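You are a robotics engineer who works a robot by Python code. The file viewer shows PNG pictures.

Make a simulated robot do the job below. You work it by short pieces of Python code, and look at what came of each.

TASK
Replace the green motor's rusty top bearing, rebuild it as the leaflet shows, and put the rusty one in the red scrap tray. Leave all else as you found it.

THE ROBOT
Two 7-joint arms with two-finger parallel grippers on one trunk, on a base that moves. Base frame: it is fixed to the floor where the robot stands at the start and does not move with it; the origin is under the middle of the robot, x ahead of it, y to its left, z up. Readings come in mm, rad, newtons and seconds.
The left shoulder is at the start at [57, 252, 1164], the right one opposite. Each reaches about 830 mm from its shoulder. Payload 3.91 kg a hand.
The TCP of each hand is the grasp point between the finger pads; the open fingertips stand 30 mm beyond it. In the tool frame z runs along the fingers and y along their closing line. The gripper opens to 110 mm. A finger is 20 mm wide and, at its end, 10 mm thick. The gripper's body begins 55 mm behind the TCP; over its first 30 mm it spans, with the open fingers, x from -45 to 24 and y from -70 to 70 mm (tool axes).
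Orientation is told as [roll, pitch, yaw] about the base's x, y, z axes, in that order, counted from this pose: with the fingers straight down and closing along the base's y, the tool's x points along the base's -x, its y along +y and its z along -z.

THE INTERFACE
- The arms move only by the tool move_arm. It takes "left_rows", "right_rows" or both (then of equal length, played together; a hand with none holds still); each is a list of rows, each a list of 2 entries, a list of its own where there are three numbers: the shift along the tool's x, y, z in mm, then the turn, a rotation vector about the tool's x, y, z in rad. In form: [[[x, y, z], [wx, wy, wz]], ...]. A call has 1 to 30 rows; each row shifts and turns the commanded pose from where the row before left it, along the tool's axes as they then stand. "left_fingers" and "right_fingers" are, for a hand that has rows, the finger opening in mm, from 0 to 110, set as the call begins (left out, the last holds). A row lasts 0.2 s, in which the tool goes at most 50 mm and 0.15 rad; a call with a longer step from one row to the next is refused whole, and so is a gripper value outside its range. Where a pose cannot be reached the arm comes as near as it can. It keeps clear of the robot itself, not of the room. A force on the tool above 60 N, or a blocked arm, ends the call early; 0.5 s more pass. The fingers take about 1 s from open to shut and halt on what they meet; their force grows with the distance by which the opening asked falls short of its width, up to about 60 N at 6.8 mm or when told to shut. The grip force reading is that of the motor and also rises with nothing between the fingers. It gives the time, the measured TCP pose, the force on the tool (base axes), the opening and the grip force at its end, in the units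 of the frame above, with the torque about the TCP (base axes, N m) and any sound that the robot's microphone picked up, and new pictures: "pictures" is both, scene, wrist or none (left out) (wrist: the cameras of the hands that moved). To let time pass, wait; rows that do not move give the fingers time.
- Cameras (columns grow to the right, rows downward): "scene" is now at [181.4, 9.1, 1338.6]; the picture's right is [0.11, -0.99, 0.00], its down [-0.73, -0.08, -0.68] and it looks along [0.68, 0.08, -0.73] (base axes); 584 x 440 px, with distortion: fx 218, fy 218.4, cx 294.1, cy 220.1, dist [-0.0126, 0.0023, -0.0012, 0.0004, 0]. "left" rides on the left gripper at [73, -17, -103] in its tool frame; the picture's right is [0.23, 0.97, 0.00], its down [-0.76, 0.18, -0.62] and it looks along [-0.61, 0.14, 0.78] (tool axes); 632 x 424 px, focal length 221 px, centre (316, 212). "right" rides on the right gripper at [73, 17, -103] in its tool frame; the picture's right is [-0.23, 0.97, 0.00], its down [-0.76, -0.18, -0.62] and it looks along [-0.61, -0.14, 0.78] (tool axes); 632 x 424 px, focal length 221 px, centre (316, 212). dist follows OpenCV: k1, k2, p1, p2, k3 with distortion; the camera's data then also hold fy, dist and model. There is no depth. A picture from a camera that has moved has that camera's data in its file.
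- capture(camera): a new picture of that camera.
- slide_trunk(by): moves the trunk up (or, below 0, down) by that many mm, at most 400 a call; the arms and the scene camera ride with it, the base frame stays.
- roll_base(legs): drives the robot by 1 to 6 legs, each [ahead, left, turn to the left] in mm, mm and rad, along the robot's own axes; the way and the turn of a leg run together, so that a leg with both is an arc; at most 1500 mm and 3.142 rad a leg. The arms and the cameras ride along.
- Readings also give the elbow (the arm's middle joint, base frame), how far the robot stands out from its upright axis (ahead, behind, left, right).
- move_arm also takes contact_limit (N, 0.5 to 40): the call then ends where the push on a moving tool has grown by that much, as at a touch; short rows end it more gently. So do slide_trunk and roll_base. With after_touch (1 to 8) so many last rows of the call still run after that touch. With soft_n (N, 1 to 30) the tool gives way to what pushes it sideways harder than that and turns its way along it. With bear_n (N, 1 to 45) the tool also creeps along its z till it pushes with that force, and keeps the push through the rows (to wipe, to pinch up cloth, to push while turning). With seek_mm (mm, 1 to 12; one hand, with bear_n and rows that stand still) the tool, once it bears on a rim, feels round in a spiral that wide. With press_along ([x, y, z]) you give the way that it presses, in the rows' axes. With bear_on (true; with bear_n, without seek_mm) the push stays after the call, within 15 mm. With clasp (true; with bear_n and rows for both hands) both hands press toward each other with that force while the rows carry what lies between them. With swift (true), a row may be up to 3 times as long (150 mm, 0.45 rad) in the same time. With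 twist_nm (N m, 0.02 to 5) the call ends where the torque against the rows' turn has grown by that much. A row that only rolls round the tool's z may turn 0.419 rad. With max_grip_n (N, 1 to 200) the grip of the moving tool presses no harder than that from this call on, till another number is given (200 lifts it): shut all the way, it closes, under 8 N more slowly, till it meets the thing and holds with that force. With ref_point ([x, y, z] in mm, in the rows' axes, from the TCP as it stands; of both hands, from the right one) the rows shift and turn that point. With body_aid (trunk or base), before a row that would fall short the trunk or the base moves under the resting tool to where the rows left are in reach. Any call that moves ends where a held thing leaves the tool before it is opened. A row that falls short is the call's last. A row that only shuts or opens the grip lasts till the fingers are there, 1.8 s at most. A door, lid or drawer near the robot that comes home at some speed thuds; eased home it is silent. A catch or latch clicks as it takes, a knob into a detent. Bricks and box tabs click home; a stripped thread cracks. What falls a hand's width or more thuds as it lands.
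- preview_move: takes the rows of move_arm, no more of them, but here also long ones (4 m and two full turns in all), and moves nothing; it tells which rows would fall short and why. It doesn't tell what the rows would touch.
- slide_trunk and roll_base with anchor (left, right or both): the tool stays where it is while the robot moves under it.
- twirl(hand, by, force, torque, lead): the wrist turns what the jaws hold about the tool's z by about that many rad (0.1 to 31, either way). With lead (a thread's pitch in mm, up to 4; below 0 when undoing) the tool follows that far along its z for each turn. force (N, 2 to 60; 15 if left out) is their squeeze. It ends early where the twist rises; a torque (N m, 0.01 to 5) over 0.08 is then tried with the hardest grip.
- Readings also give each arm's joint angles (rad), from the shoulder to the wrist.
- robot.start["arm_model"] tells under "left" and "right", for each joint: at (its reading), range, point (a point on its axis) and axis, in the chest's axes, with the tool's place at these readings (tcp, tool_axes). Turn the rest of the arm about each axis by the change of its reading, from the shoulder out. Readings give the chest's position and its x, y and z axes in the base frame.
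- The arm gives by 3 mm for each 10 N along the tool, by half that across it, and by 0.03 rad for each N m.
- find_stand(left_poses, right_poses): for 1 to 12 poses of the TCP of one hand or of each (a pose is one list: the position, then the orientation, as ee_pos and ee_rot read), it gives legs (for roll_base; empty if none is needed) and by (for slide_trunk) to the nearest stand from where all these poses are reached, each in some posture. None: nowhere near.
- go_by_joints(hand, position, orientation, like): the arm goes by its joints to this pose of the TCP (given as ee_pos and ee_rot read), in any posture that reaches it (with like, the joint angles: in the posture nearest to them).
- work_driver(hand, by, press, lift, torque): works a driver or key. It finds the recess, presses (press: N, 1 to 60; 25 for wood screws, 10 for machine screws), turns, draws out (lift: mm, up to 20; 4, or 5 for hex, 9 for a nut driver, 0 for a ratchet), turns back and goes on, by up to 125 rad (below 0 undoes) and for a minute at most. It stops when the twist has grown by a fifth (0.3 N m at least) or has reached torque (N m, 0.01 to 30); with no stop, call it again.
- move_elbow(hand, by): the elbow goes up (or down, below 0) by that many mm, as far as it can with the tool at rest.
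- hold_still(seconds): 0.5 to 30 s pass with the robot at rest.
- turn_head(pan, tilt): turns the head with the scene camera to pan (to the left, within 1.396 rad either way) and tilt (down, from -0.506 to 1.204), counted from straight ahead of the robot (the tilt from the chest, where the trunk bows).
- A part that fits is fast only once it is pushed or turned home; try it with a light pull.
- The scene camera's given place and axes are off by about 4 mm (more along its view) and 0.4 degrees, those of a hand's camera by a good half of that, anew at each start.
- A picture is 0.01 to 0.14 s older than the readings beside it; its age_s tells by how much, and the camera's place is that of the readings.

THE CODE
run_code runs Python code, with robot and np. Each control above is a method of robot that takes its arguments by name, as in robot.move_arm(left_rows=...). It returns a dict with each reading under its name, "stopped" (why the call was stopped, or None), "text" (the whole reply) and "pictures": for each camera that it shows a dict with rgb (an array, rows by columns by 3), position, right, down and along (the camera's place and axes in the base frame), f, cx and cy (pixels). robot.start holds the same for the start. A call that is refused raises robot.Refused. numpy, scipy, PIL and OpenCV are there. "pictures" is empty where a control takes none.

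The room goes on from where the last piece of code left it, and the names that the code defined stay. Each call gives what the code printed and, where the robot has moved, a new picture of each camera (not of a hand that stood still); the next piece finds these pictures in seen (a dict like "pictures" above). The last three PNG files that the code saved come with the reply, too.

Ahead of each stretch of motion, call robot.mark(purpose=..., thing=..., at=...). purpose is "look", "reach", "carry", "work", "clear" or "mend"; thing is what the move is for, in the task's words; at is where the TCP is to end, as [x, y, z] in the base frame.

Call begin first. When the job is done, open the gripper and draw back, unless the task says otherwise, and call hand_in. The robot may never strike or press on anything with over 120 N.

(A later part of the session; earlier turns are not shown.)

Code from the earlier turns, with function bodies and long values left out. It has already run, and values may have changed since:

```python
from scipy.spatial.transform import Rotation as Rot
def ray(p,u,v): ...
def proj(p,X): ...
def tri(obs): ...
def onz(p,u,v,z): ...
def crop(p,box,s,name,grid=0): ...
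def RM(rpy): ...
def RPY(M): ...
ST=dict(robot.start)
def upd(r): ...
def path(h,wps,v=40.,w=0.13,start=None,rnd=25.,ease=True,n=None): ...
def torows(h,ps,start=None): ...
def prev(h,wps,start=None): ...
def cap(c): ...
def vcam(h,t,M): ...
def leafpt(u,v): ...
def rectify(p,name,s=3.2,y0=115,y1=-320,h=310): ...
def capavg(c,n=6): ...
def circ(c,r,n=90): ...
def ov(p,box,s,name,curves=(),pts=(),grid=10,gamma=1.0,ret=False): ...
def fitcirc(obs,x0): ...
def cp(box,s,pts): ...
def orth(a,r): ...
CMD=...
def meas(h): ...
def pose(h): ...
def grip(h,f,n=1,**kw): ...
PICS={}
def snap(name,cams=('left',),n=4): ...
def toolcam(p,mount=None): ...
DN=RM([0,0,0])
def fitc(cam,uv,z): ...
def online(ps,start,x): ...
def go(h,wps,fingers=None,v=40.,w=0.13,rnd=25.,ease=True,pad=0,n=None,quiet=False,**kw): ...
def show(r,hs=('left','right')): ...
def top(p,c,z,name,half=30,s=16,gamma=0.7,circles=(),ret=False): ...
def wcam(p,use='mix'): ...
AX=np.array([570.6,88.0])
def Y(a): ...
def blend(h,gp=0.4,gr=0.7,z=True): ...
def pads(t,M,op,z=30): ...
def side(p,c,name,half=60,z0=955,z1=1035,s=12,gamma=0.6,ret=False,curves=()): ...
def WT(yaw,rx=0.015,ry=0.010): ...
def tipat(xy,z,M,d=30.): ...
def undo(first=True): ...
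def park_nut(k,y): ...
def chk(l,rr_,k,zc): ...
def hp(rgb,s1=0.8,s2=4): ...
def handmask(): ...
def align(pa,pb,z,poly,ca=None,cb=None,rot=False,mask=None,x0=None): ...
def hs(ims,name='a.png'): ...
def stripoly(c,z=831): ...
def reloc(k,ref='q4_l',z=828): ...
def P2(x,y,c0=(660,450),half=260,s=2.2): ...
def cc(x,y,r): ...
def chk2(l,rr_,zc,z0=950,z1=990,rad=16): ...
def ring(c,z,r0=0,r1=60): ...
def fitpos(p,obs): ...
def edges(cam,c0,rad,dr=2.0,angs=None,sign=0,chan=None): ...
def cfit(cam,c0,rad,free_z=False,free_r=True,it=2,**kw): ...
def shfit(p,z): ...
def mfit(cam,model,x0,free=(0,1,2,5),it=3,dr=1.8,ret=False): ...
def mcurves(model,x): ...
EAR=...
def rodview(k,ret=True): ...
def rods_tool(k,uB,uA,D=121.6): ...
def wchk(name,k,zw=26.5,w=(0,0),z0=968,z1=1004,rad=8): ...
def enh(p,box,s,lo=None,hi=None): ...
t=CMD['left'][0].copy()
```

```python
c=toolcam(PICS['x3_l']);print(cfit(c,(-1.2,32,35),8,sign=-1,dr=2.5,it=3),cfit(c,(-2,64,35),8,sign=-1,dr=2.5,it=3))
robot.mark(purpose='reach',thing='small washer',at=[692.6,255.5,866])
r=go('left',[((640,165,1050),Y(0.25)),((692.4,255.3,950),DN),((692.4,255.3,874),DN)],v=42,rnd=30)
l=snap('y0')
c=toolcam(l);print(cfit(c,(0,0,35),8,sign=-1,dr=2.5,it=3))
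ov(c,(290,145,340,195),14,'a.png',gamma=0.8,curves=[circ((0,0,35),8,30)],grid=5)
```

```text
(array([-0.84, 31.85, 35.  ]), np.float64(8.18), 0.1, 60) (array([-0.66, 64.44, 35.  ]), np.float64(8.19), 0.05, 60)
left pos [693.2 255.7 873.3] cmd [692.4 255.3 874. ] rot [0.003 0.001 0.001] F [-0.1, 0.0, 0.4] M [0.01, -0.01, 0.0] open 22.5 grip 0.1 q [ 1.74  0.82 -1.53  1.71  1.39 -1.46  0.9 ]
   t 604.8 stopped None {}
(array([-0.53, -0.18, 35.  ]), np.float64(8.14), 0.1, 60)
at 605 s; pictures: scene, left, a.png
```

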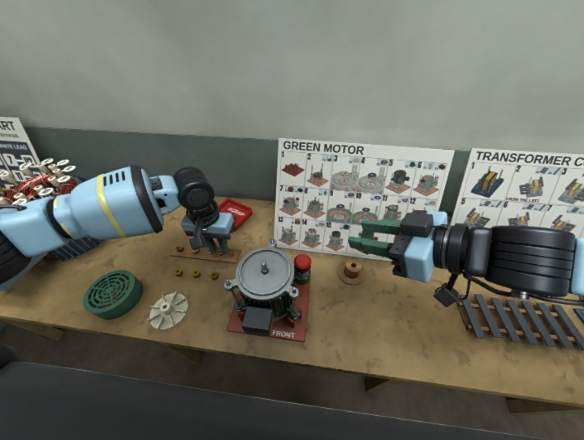

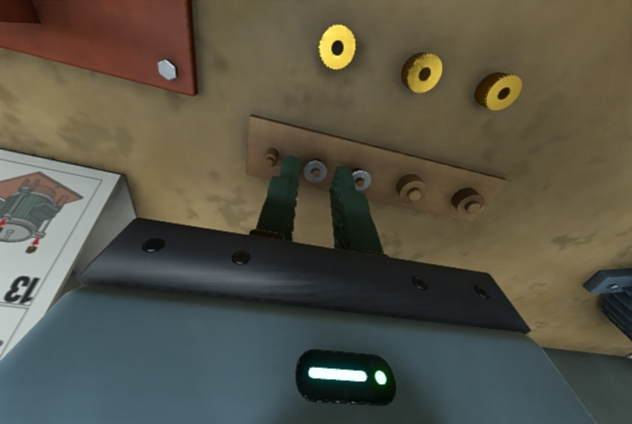

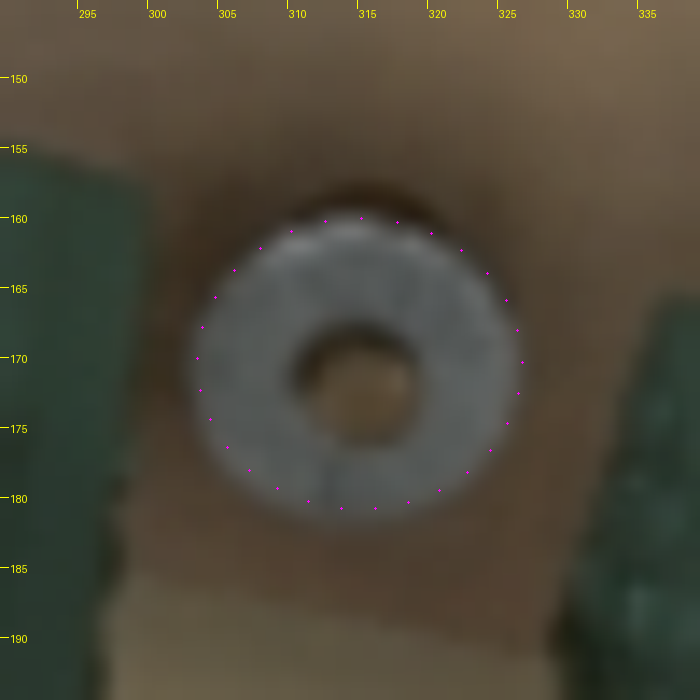

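```python
def pickw(x,y,name,at):
    r=go('left',[((x,y,866.2),DN)],v=2.5,contact_limit=2.5,ease=False)
    l=snap(name+'a');f=cfit(toolcam(l),(0,0,26.8),8,sign=-1,dr=2.,it=3);print(f)
    if abs(f[0][1])>0.9 or abs(f[0][0])>2.0:
        t=CMD['left'][0]+[-f[0][0]*0.7,f[0][1]*0.7,0];go('left',[(t,None)],v=2,ease=False)
    grip('left',0,max_grip_n=7)
    snap(name+'b')
    if not 13.5<ST['left_opening']<16.5: return
    robot.mark(purpose='carry',thing='small washer',at=at)
    t=CMD['left'][0].copy()
    go('left',[(t+[0,0,9],None)],v=2.3,ease=False)
    snap(name+'c')
    an=list(range(-50,51,5))+list(range(130,231,5))
    for k in(name+'b_l',name+'c_l'):print(cfit(toolcam(PICS[k]),(0,0,26.5),8.2,sign=-1,dr=1.5,it=3,angs=an),cfit(toolcam(PICS[k]),(0,0,26.5),3.2,sign=1,dr=1.2,it=3))
    hs([ov(toolcam(PICS[name+k+'_l']),(295,155,335,195),14,None,gamma=0.8,ret=True,curves=[circ((0,0,26.5),8,30)],grid=5) for k in 'abc'])
pickw(692.6,255.2,'y1',[640.8,87,1004])
```

```text
left pos [693.7 254.1 864.7] cmd [692.6 255.2 866.2] rot [ 0.001 -0.001  0.001] F [0.8, 0.2, 0.1] M [0.01, 0.01, 0.02] open 22.5 grip 0.0 q [ 1.73  0.82 -1.54  1.7   1.38 -1.44  0.9 ]
   t 606.0 stopped None {}
(array([-0.07, -0.31, 26.8 ]), np.float64(8.16), 0.05, 60)
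left pos [693.7 254.1 864.6] cmd [692.6 255.2 866.2] rot [ 0.001 -0.001  0.001] F [-0.4, -0.2, 0.1] M [0.03, 0.01, 0.02] open 14.4 grip 6.2 q [ 1.73  0.82 -1.54  1.7   1.38 -1.44  0.9 ]
   t 607.4 stopped None {'left_mean force': [-0.07, -0.08, -0.03], 'right_mean force': [-0.03, -0.12, 0.01]}
left pos [694.9 256.2 874.1] cmd [692.6 255.2 875.2] rot [ 0.001 -0.001  0.001] F [-0.2, -0.2, -0.6] M [0.01, 0.01, 0.02] open 14.4 grip 6.7 q [ 1.74  0.82 -1.53  1.7   1.39 -1.46  0.9 ]
   t 608.6 stopped None {}
(array([-0.  , -0.24, 26.5 ]), np.float64(8.21), 0.1, 42) (array([-0.34, -0.04, 26.5 ]), np.float64(3.31), 0.15, 60)
(array([ 0.94, -0.46, 26.5 ]), np.float64(7.36), 0.14, 42) (array([-0.25, -0.08, 26.5 ]), np.float64(3.19), 0.1, 60)
at 609 s; pictures: scene, left, a.png
```

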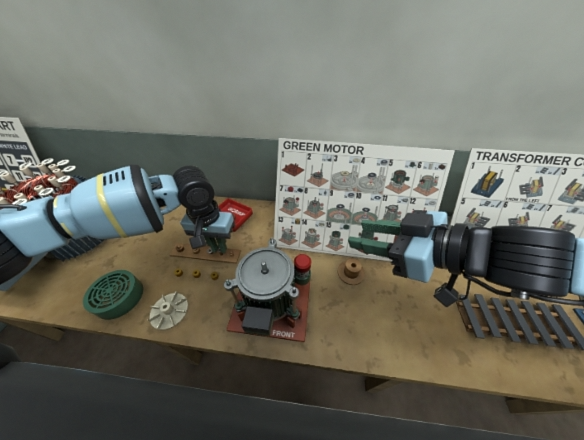

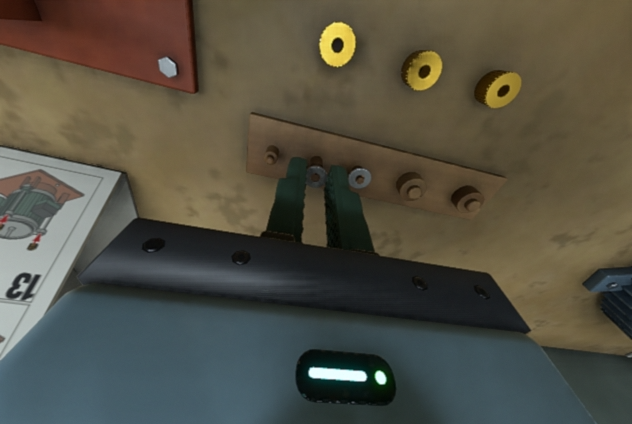

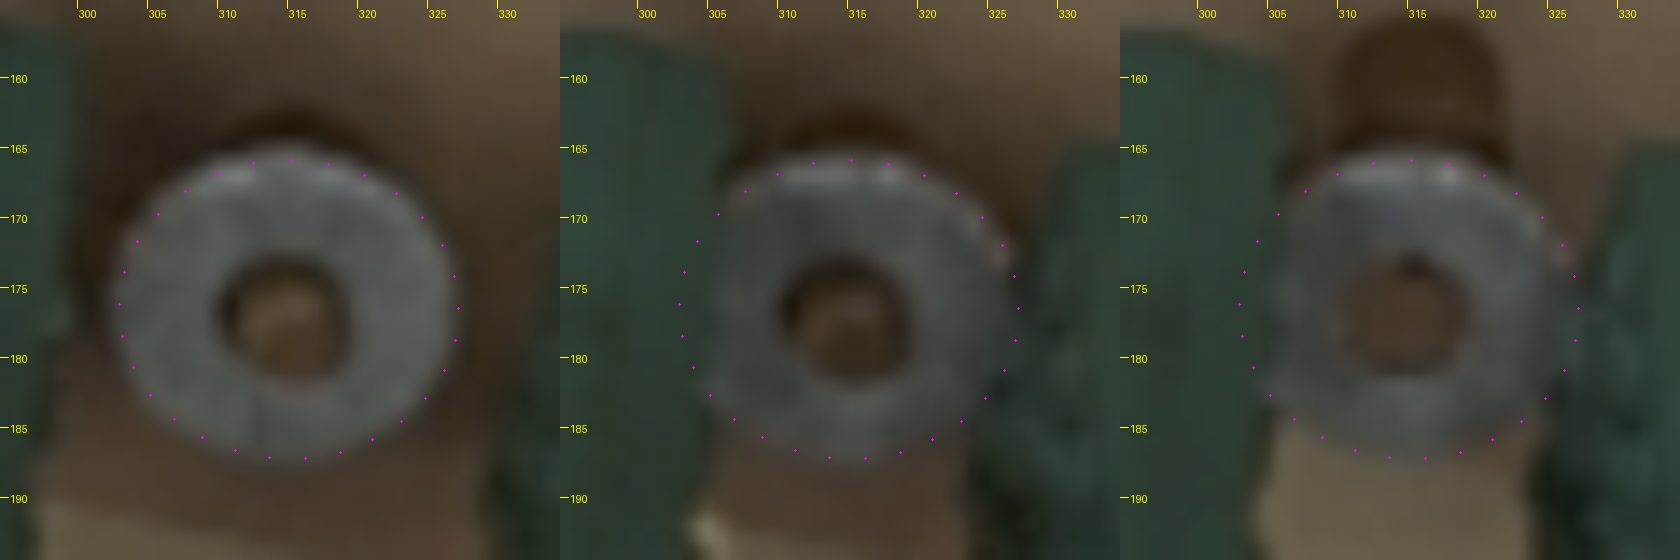

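```python
r=go('left',[((691,250,950),None),((665,170,1050),Y(0.25)),((640.5,87.0,1050),Y(0.42)),((640.5,87.0,1017.5),Y(0.42))],v=38,rnd=25)
c=wchk('y2','C',w=(-0.15,-0.1))
hs([enh(PICS[k],(300,142,332,192),15) for k in('y2_l','wc7_l')],'b.png')
```

```text
left pos [ 640.4   88.4 1017.5] cmd [ 640.5   87.  1017.5] rot [ 0.005 -0.004  0.421] F [0.5, -0.5, -0.4] M [-0.03, -0.03, 0.02] open 14.4 grip 6.8 q [ 2.    0.48 -1.44  1.83  1.61 -1.7   1.78]
   t 611.3 stopped None {}
at 611 s; pictures: scene, left, a.png, b.png
```

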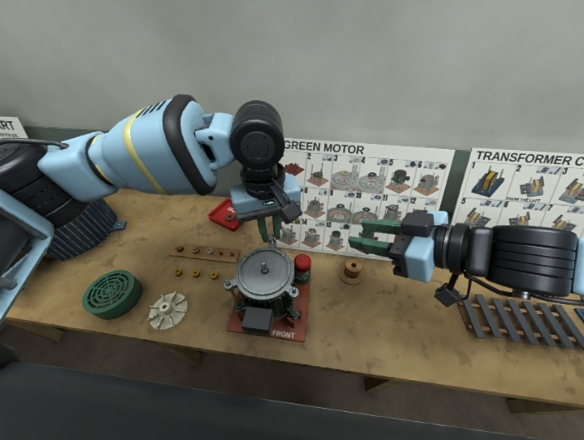

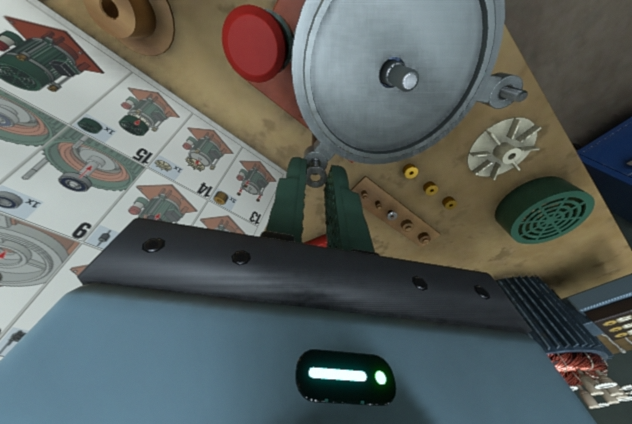

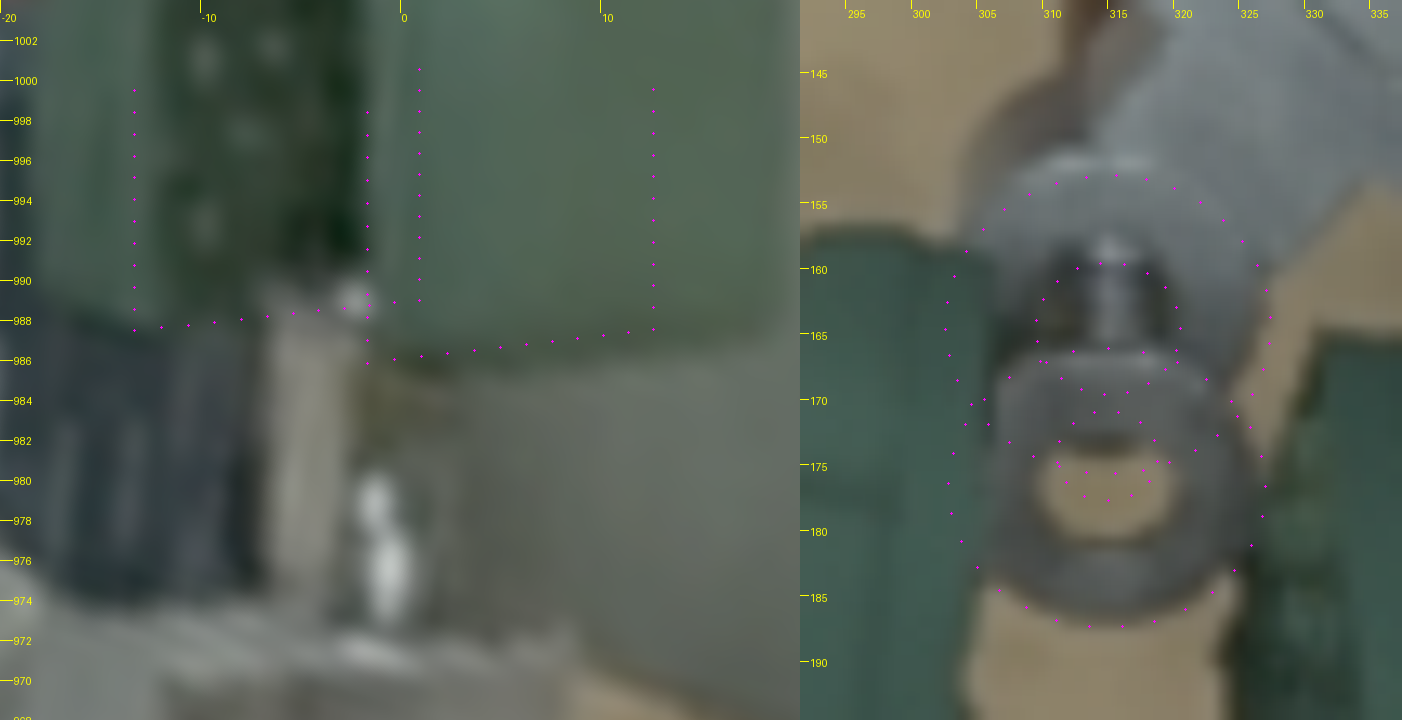

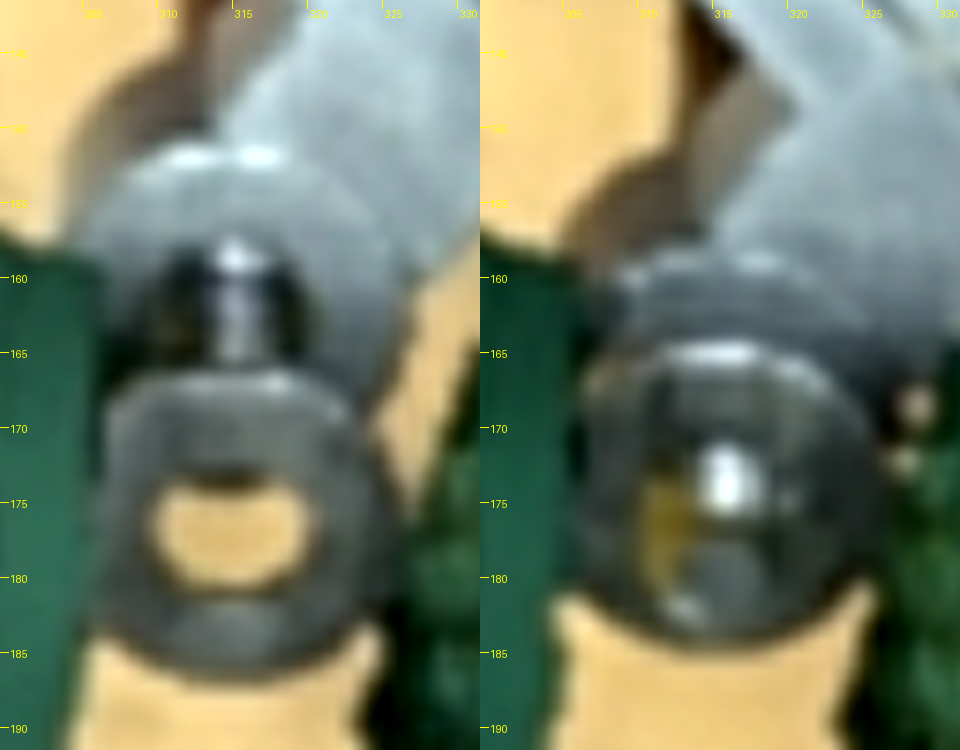

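```python
t=CMD['left'][0].copy()
r=go('left',[(t+[-0.65,-0.3,-0.8],None),(t+[-0.65,-0.3,-7],None)],v=0.9,rnd=0.1,ease=False,contact_limit=2.2)
c=wchk('y3','C',w=(-0.15,-0.1))
hs([enh(PICS[k],(300,142,332,192),15,10,130) for k in('y2_l','y3_l')],'b.png')
```

```text
left pos [ 640.2   87.1 1017.8] cmd [ 640.5   87.  1017.5] rot [ 0.006 -0.003  0.419] F [0.2, 0.5, 0.1] M [0.01, 0.0, 0.03] open 14.4 grip 6.4 q [ 2.    0.48 -1.44  1.83  1.61 -1.7   1.78]
   t 612.3 stopped stopped in row 3 (left hand): the force on the tool changed by as much as was asked; the commanded pose now lies on the row's line, as far along as the tool got {}
at 612 s; pictures: scene, a.png, b.png
```

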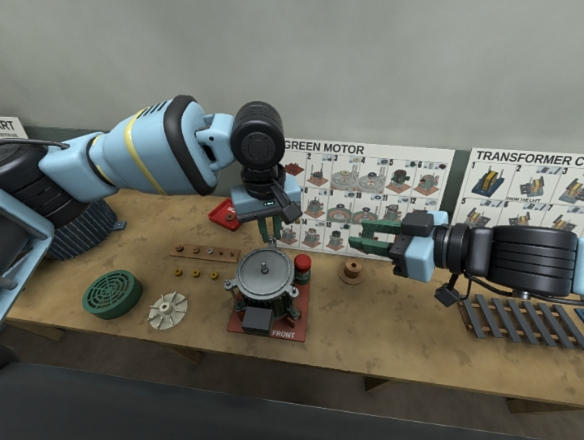

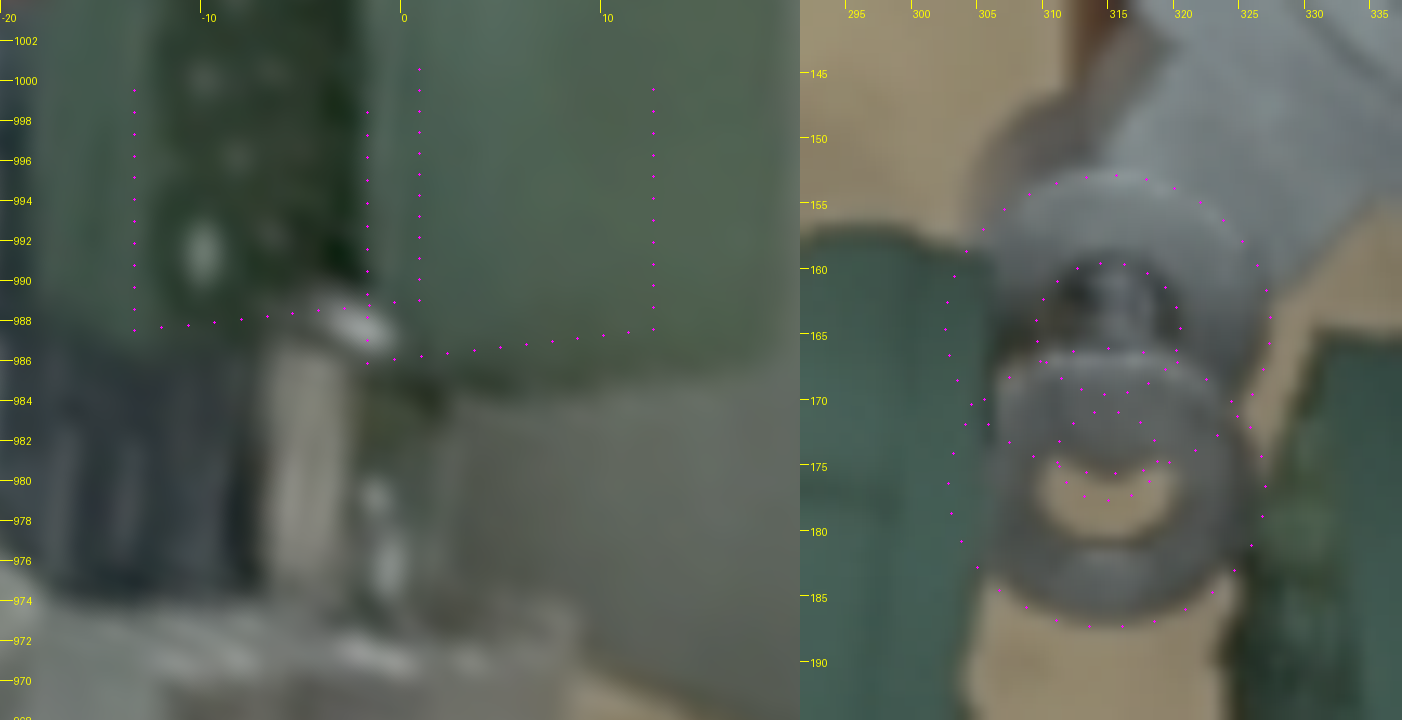

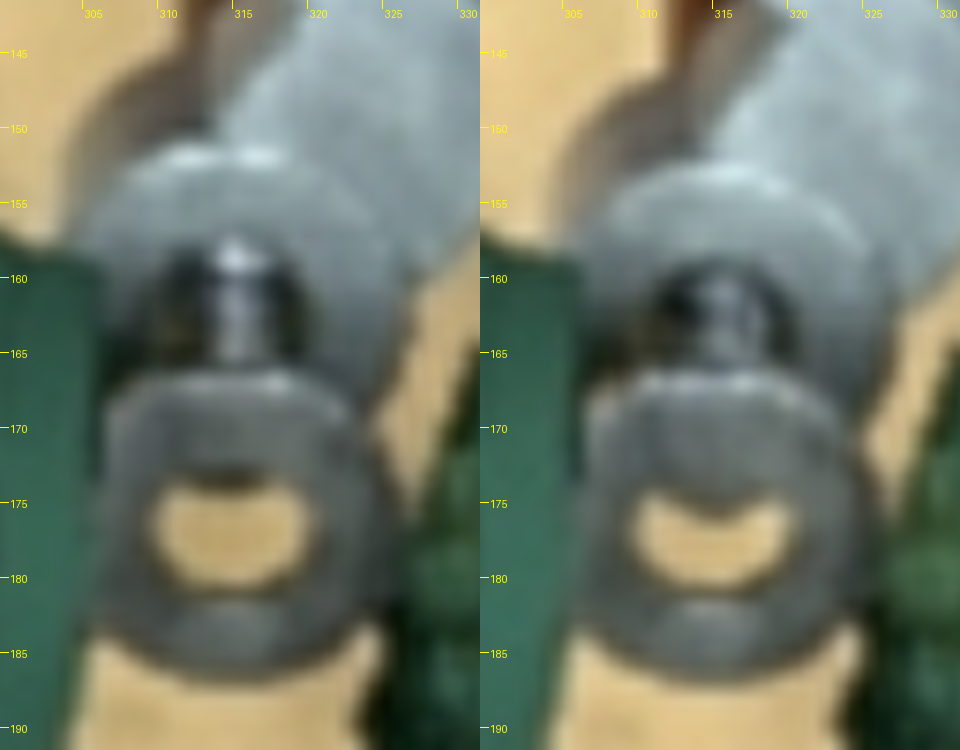

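```python
def shield_in_tool(p,k,model,t=None):
    """pose of the mounted shield in the tool frame, and where rod k's tip lies"""
    t0,M=p['meas'];t=t0 if t is None else t
    Rw=DN@Rot.from_rotvec([0,0,0.012]).as_matrix()
    x0=np.r_[M.T@(np.array([*AX,973])-t),Rot.from_matrix(M.T@Rw).as_rotvec()]
    x,e,n=mfit(toolcam(p),model,x0,it=4,dr=2.2)
    T=lambda P:Rot.from_rotvec(x[3:]).apply(P)+x[:3]
    return x,e,n,T(EAR[k]).round(2),T(EAR[k]+[0,0,-14.3]).round(2)
MC=[((0,0,0),56,np.r_[np.arange(85,165,3),np.arange(195,215,3)],0),((0,0,-5),46,np.arange(100,270,4),0),(EAR['A'],9,np.arange(0,150,10),0),(EAR['C'],3.9,np.arange(-80,60,10),1)]
for k in('wc6_l','wc7_l','y2_l','y3_l'):print(k,shield_in_tool(PICS[k],'C',MC))
x=shield_in_tool(PICS['y3_l'],'C',MC)[0]
ov(toolcam(PICS['y3_l']),(280,0,540,200),6,'a.png',curves=mcurves(MC,x))
```

```text
wc6_l (array([64.23  , 29.2   , 30.34  , -0.0039,  0.0009,  0.4644]), 0.23, 99, array([ 1.64, -2.15, 30.46]), array([ 1.64, -2.21, 16.16]))
wc7_l (array([63.27  , 29.77  , 37.14  , -0.0057,  0.0023,  0.4282]), 0.28, 98, array([-0.41,  0.7 , 37.38]), array([-0.42,  0.62, 23.08]))
y2_l (array([64.8   , 29.03  , 44.45  ,  0.0058,  0.0029,  0.4387]), 0.2, 103, array([ 1.43, -0.7 , 44.56]), array([ 1.37, -0.63, 30.26]))
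y3_l (array([64.41  , 29.47  , 43.39  ,  0.0066,  0.0017,  0.4389]), 0.16, 103, array([ 1.04, -0.28, 43.41]), array([ 1.  , -0.19, 29.11]))
at 612 s; pictures: a.png
```

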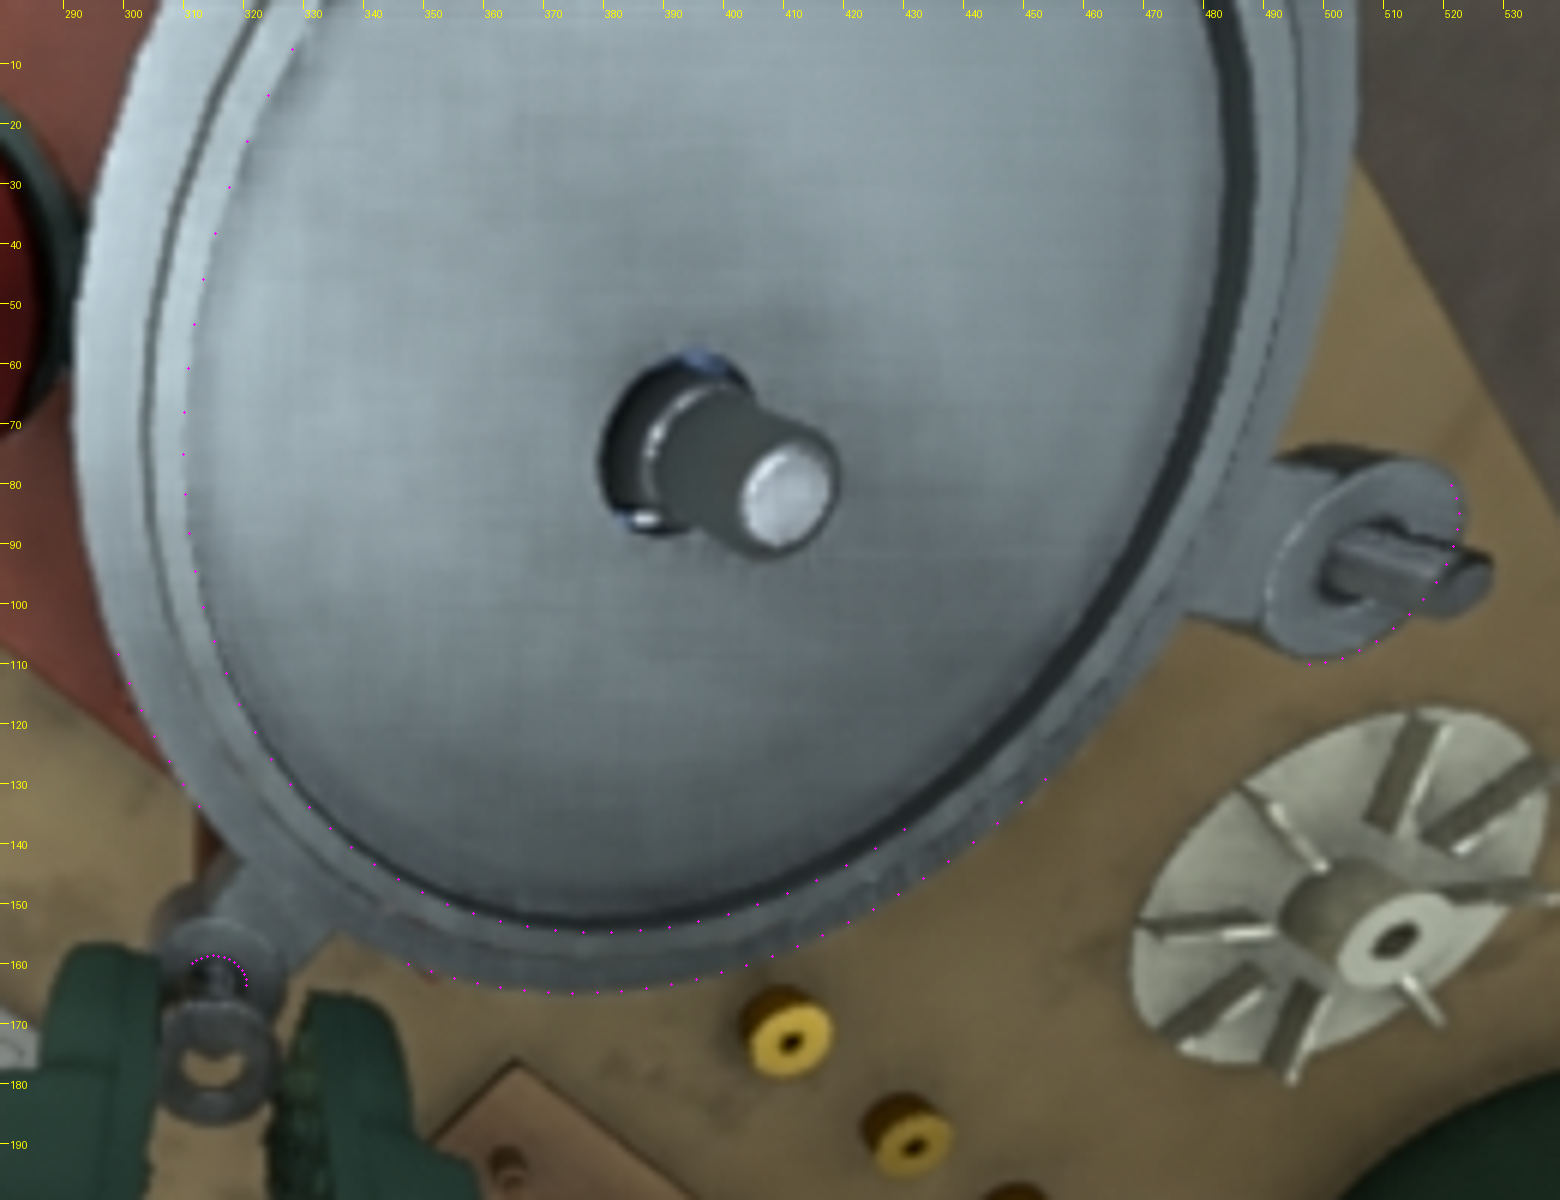

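```python
CMD['left']=(np.array([639.85,86.7,1016.4]),CMD['left'][1])
t=CMD['left'][0].copy()
r=go('left',[(t+[-1.55,-0.7,0.3],None),(t+[-1.55,-0.7,-5],None)],v=0.7,rnd=0.1,ease=False,contact_limit=2.4)
c=wchk('y4','C',w=(-0.35,-0.1),zw=27.2)
print(shield_in_tool(PICS['y4_l'],'C',MC))
hs([enh(PICS[k],(300,142,332,192),15,10,130) for k in('y3_l','y4_l')],'b.png')
```

```text
left pos [ 637.9   86.1 1012.3] cmd [ 638.3   86.  1011.4] rot [ 0.006 -0.003  0.419] F [0.5, 0.0, -0.7] M [-0.02, -0.01, -0.04] open 14.4 grip 7.4 q [ 1.99  0.48 -1.45  1.84  1.6  -1.69  1.78]
   t 614.7 stopped None {}
(array([62.42  , 29.07  , 38.75  ,  0.0066,  0.0017,  0.4444]), 0.16, 102, array([-0.78, -1.02, 38.76]), array([-0.82, -0.94, 24.46]))
at 615 s; pictures: scene, left, a.png, b.png
```

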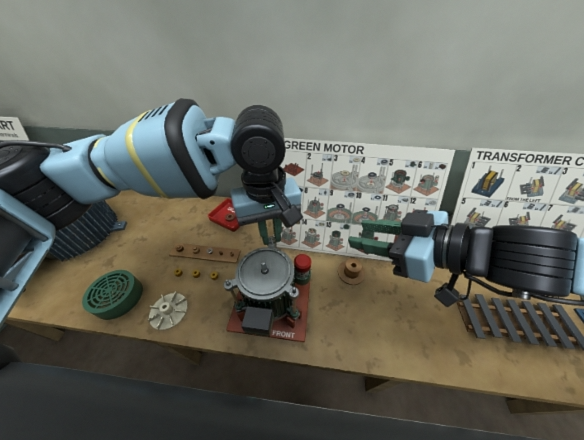

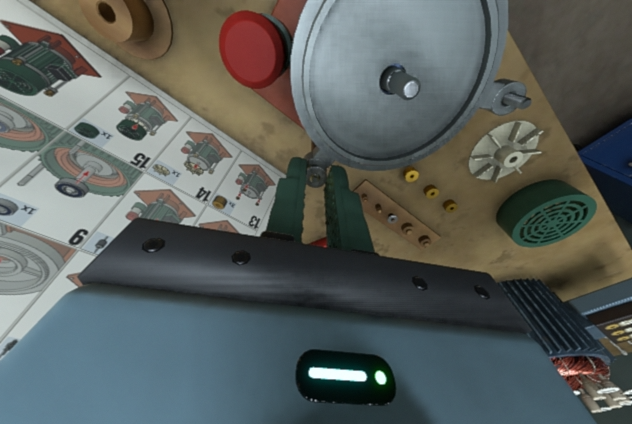

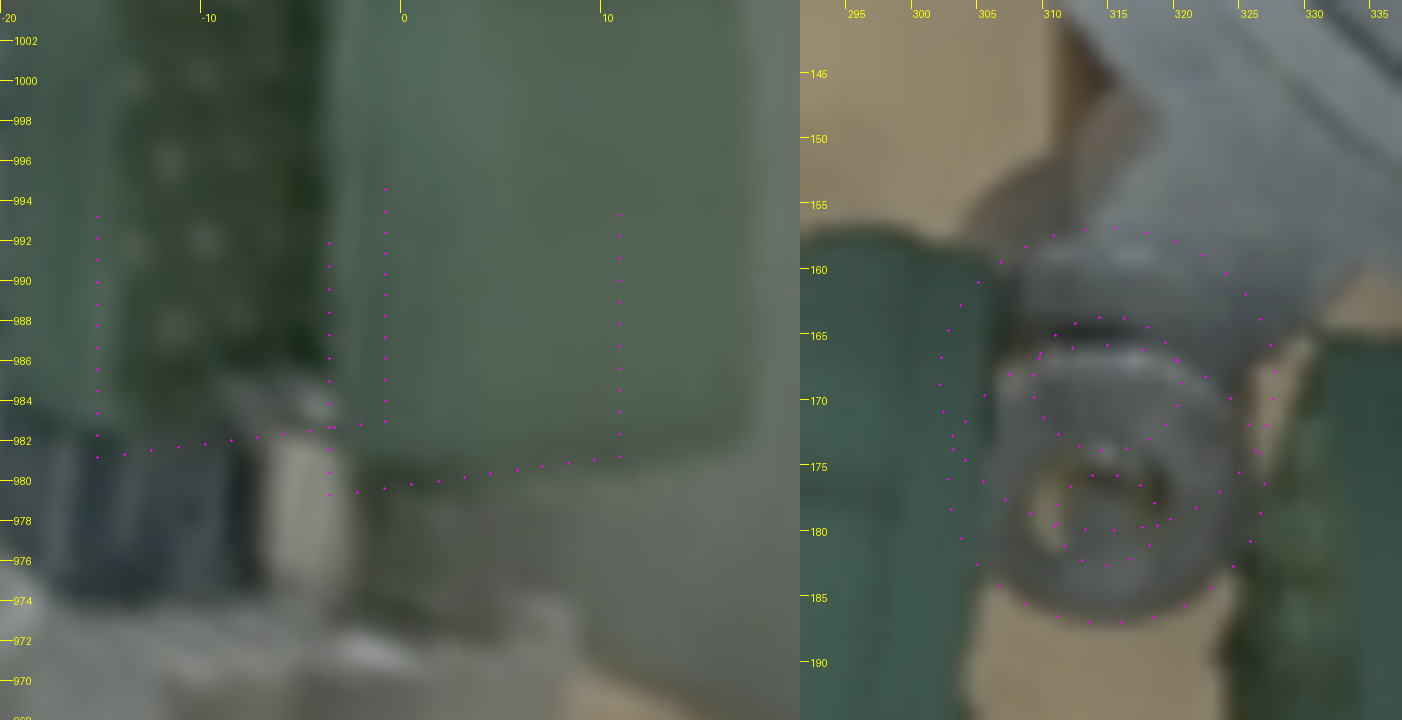

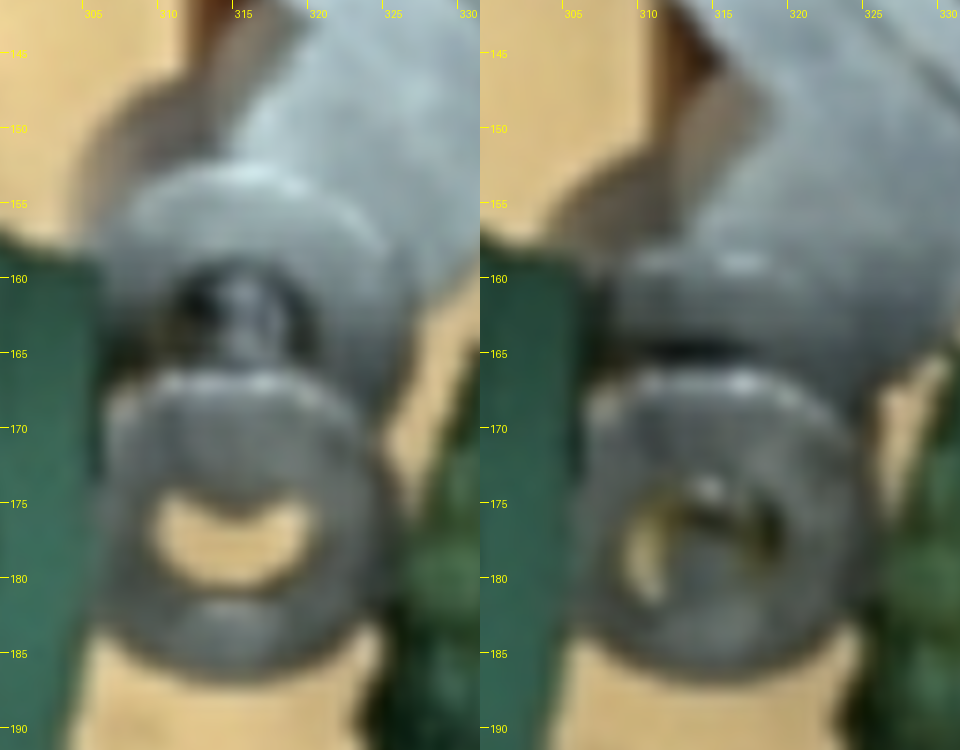

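```python
t=CMD['left'][0].copy()
r=go('left',[((t[0]+0.5,t[1]-0.15,1002.8),None)],v=1.3,ease=False,contact_limit=2.6)
c=wchk('y5','C',w=(-0.35,-0.1),zw=27.2)
print(shield_in_tool(PICS['y5_l'],'C',MC))
```

```text
left pos [ 638.6   87.8 1004.8] cmd [ 638.8   85.8 1002.8] rot [ 0.006 -0.001  0.419] F [0.1, -0.7, -0.6] M [0.03, 0.0, 0.02] open 14.4 grip 6.6 q [ 1.98  0.48 -1.45  1.84  1.58 -1.68  1.78]
   t 616.4 stopped None {}
(array([63.43  , 28.23  , 28.64  ,  0.0061, -0.0003,  0.4479]), 0.5, 106, array([ 0.33, -2.08, 28.53]), array([ 0.32, -2.  , 14.23]))
at 616 s; pictures: scene, left, a.png
```

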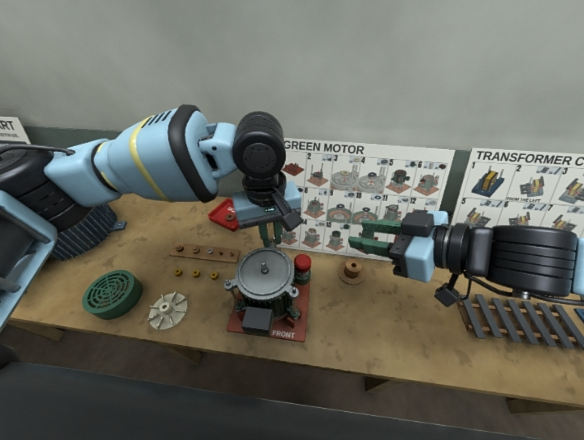

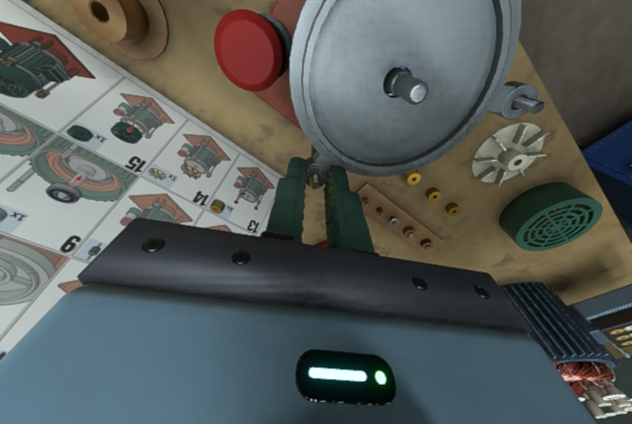

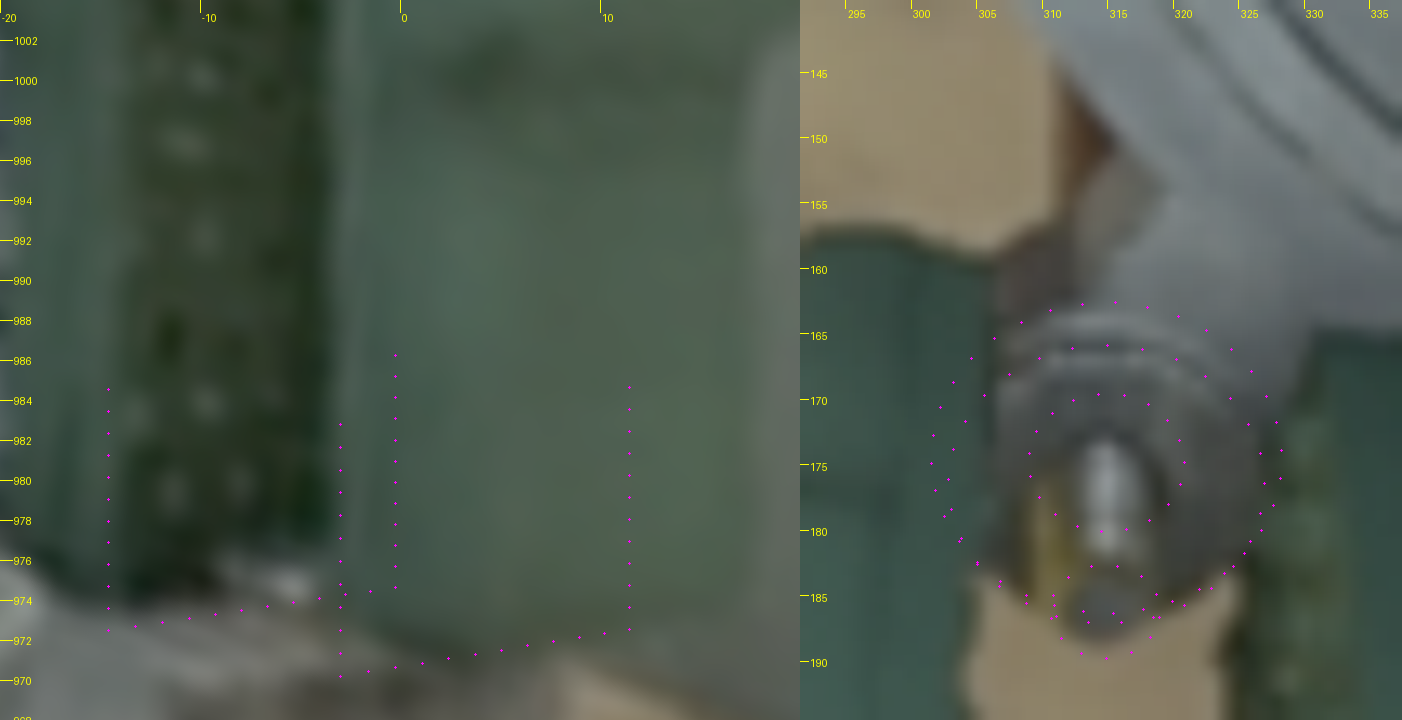

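```python
robot.mark(purpose='clear',thing='small washer',at=[639,86,1045])
t=CMD['left'][0].copy()
go('left',[(t+[0,0,0.6],None)],v=2,ease=False,fingers=22,pad=2,quiet=True)
go('left',[(t+[0.3,0,36],None)],v=20,quiet=True)
c=wchk('y6','C',z0=960,z1=996)
robot.mark(purpose='reach',thing='small washer',at=[692.6,287.8,866])
r=go('left',[((670,180,1042),Y(0.25)),((692.5,287.8,950),DN),((692.5,287.8,874),DN)],v=42,rnd=30)
l=snap('z0')
c=toolcam(l);print(cfit(c,(0,0,35),8,sign=-1,dr=2.5,it=3))
ov(c,(290,145,340,195),14,'b.png',gamma=0.8,curves=[circ((0,0,35),8,30)],grid=5)
```

```text
left pos [692.5 289.8 874.7] cmd [692.5 287.8 874. ] rot [-0.001  0.    -0.002] F [0.5, 0.2, 0.1] M [0.01, 0.01, -0.01] open 21.8 grip 0.0 q [ 1.74  0.89 -1.51  1.71  1.39 -1.45  0.82]
   t 621.0 stopped None {}
(array([ 0.29, -1.91, 35.  ]), np.float64(8.09), 0.09, 60)
at 621 s; pictures: scene, left, a.png, b.png
```

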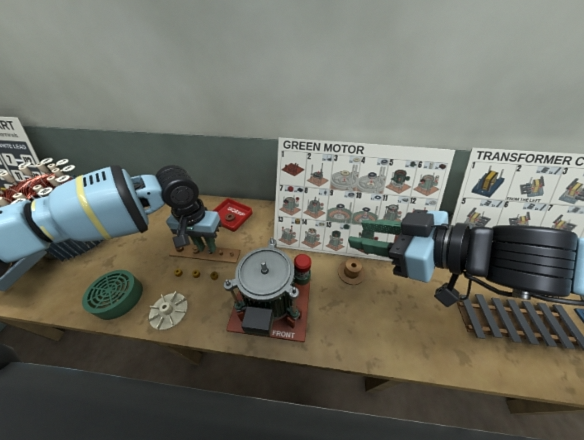

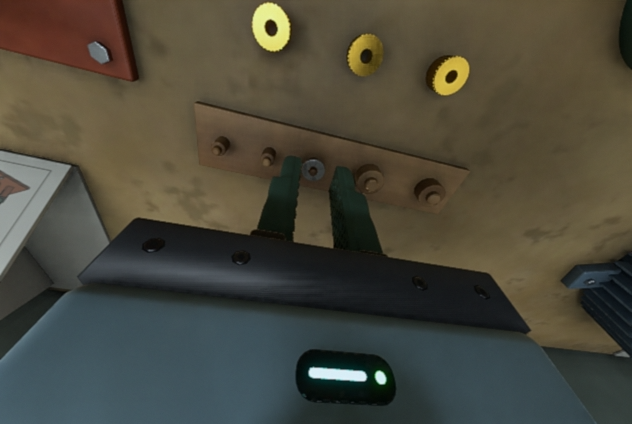

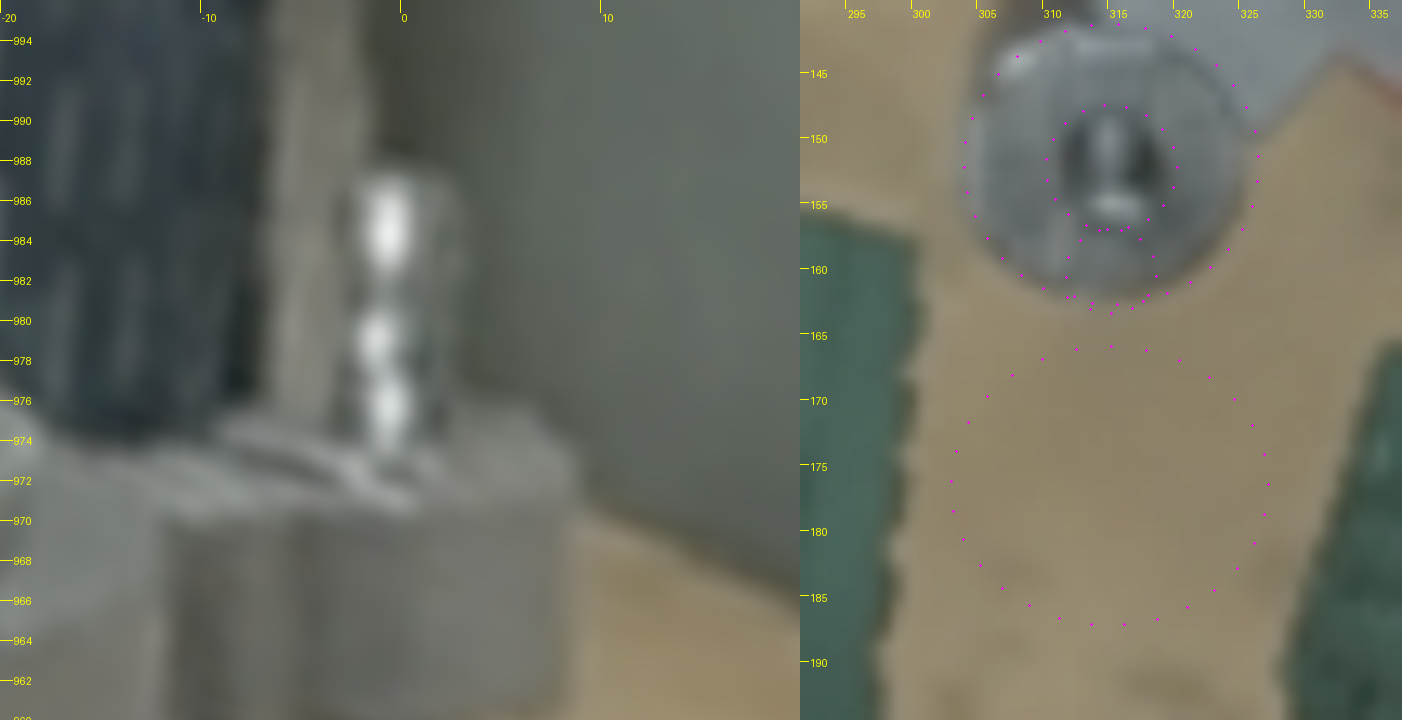

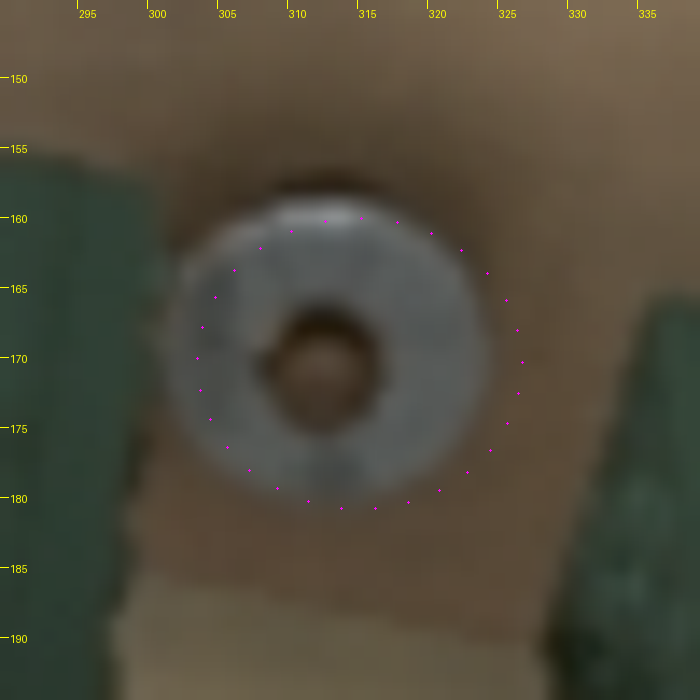

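```python
pickw(692.6,286.4,'z1',[537,149.2,1004])
```

```text
left pos [692.5 288.4 867.2] cmd [692.6 286.4 866.2] rot [-0.001  0.    -0.002] F [-0.1, 0.0, -1.2] M [0.01, 0.0, -0.02] open 21.8 grip 0.0 q [ 1.72  0.89 -1.52  1.7   1.38 -1.44  0.82]
   t 622.1 stopped None {}
(array([-0.1 , -0.56, 26.8 ]), np.float64(8.07), 0.05, 60)
left pos [693.1 287.8 867.6] cmd [692.6 286.4 866.2] rot [-0.001  0.    -0.002] F [0.0, -0.4, 0.7] M [-0.02, -0.01, -0.04] open 14.5 grip 10.4 q [ 1.72  0.89 -1.52  1.7   1.38 -1.44  0.82]
   t 623.1 stopped None {'left_mean force': [-0.07, 0.02, 0.12], 'right_mean force': [0.01, -0.03, -0.1]}
left pos [693.2 288.9 876.3] cmd [692.6 286.4 875.2] rot [-0.001  0.    -0.002] F [-0.1, 0.4, -0.7] M [-0.03, -0.04, -0.01] open 14.5 grip 10.8 q [ 1.74  0.89 -1.51  1.71  1.39 -1.46  0.82]
   t 624.2 stopped None {}
(array([ 0.55, -0.38, 26.5 ]), np.float64(8.02), 0.13, 42) (array([-0.02, -0.14, 26.5 ]), np.float64(3.25), 0.15, 60)
(array([ 0.94, -0.78, 26.5 ]), np.float64(7.66), 0.24, 42) (array([ 0.26, -0.18, 26.5 ]), np.float64(3.16), 0.11, 60)
at 624 s; pictures: scene, left, a.png
```

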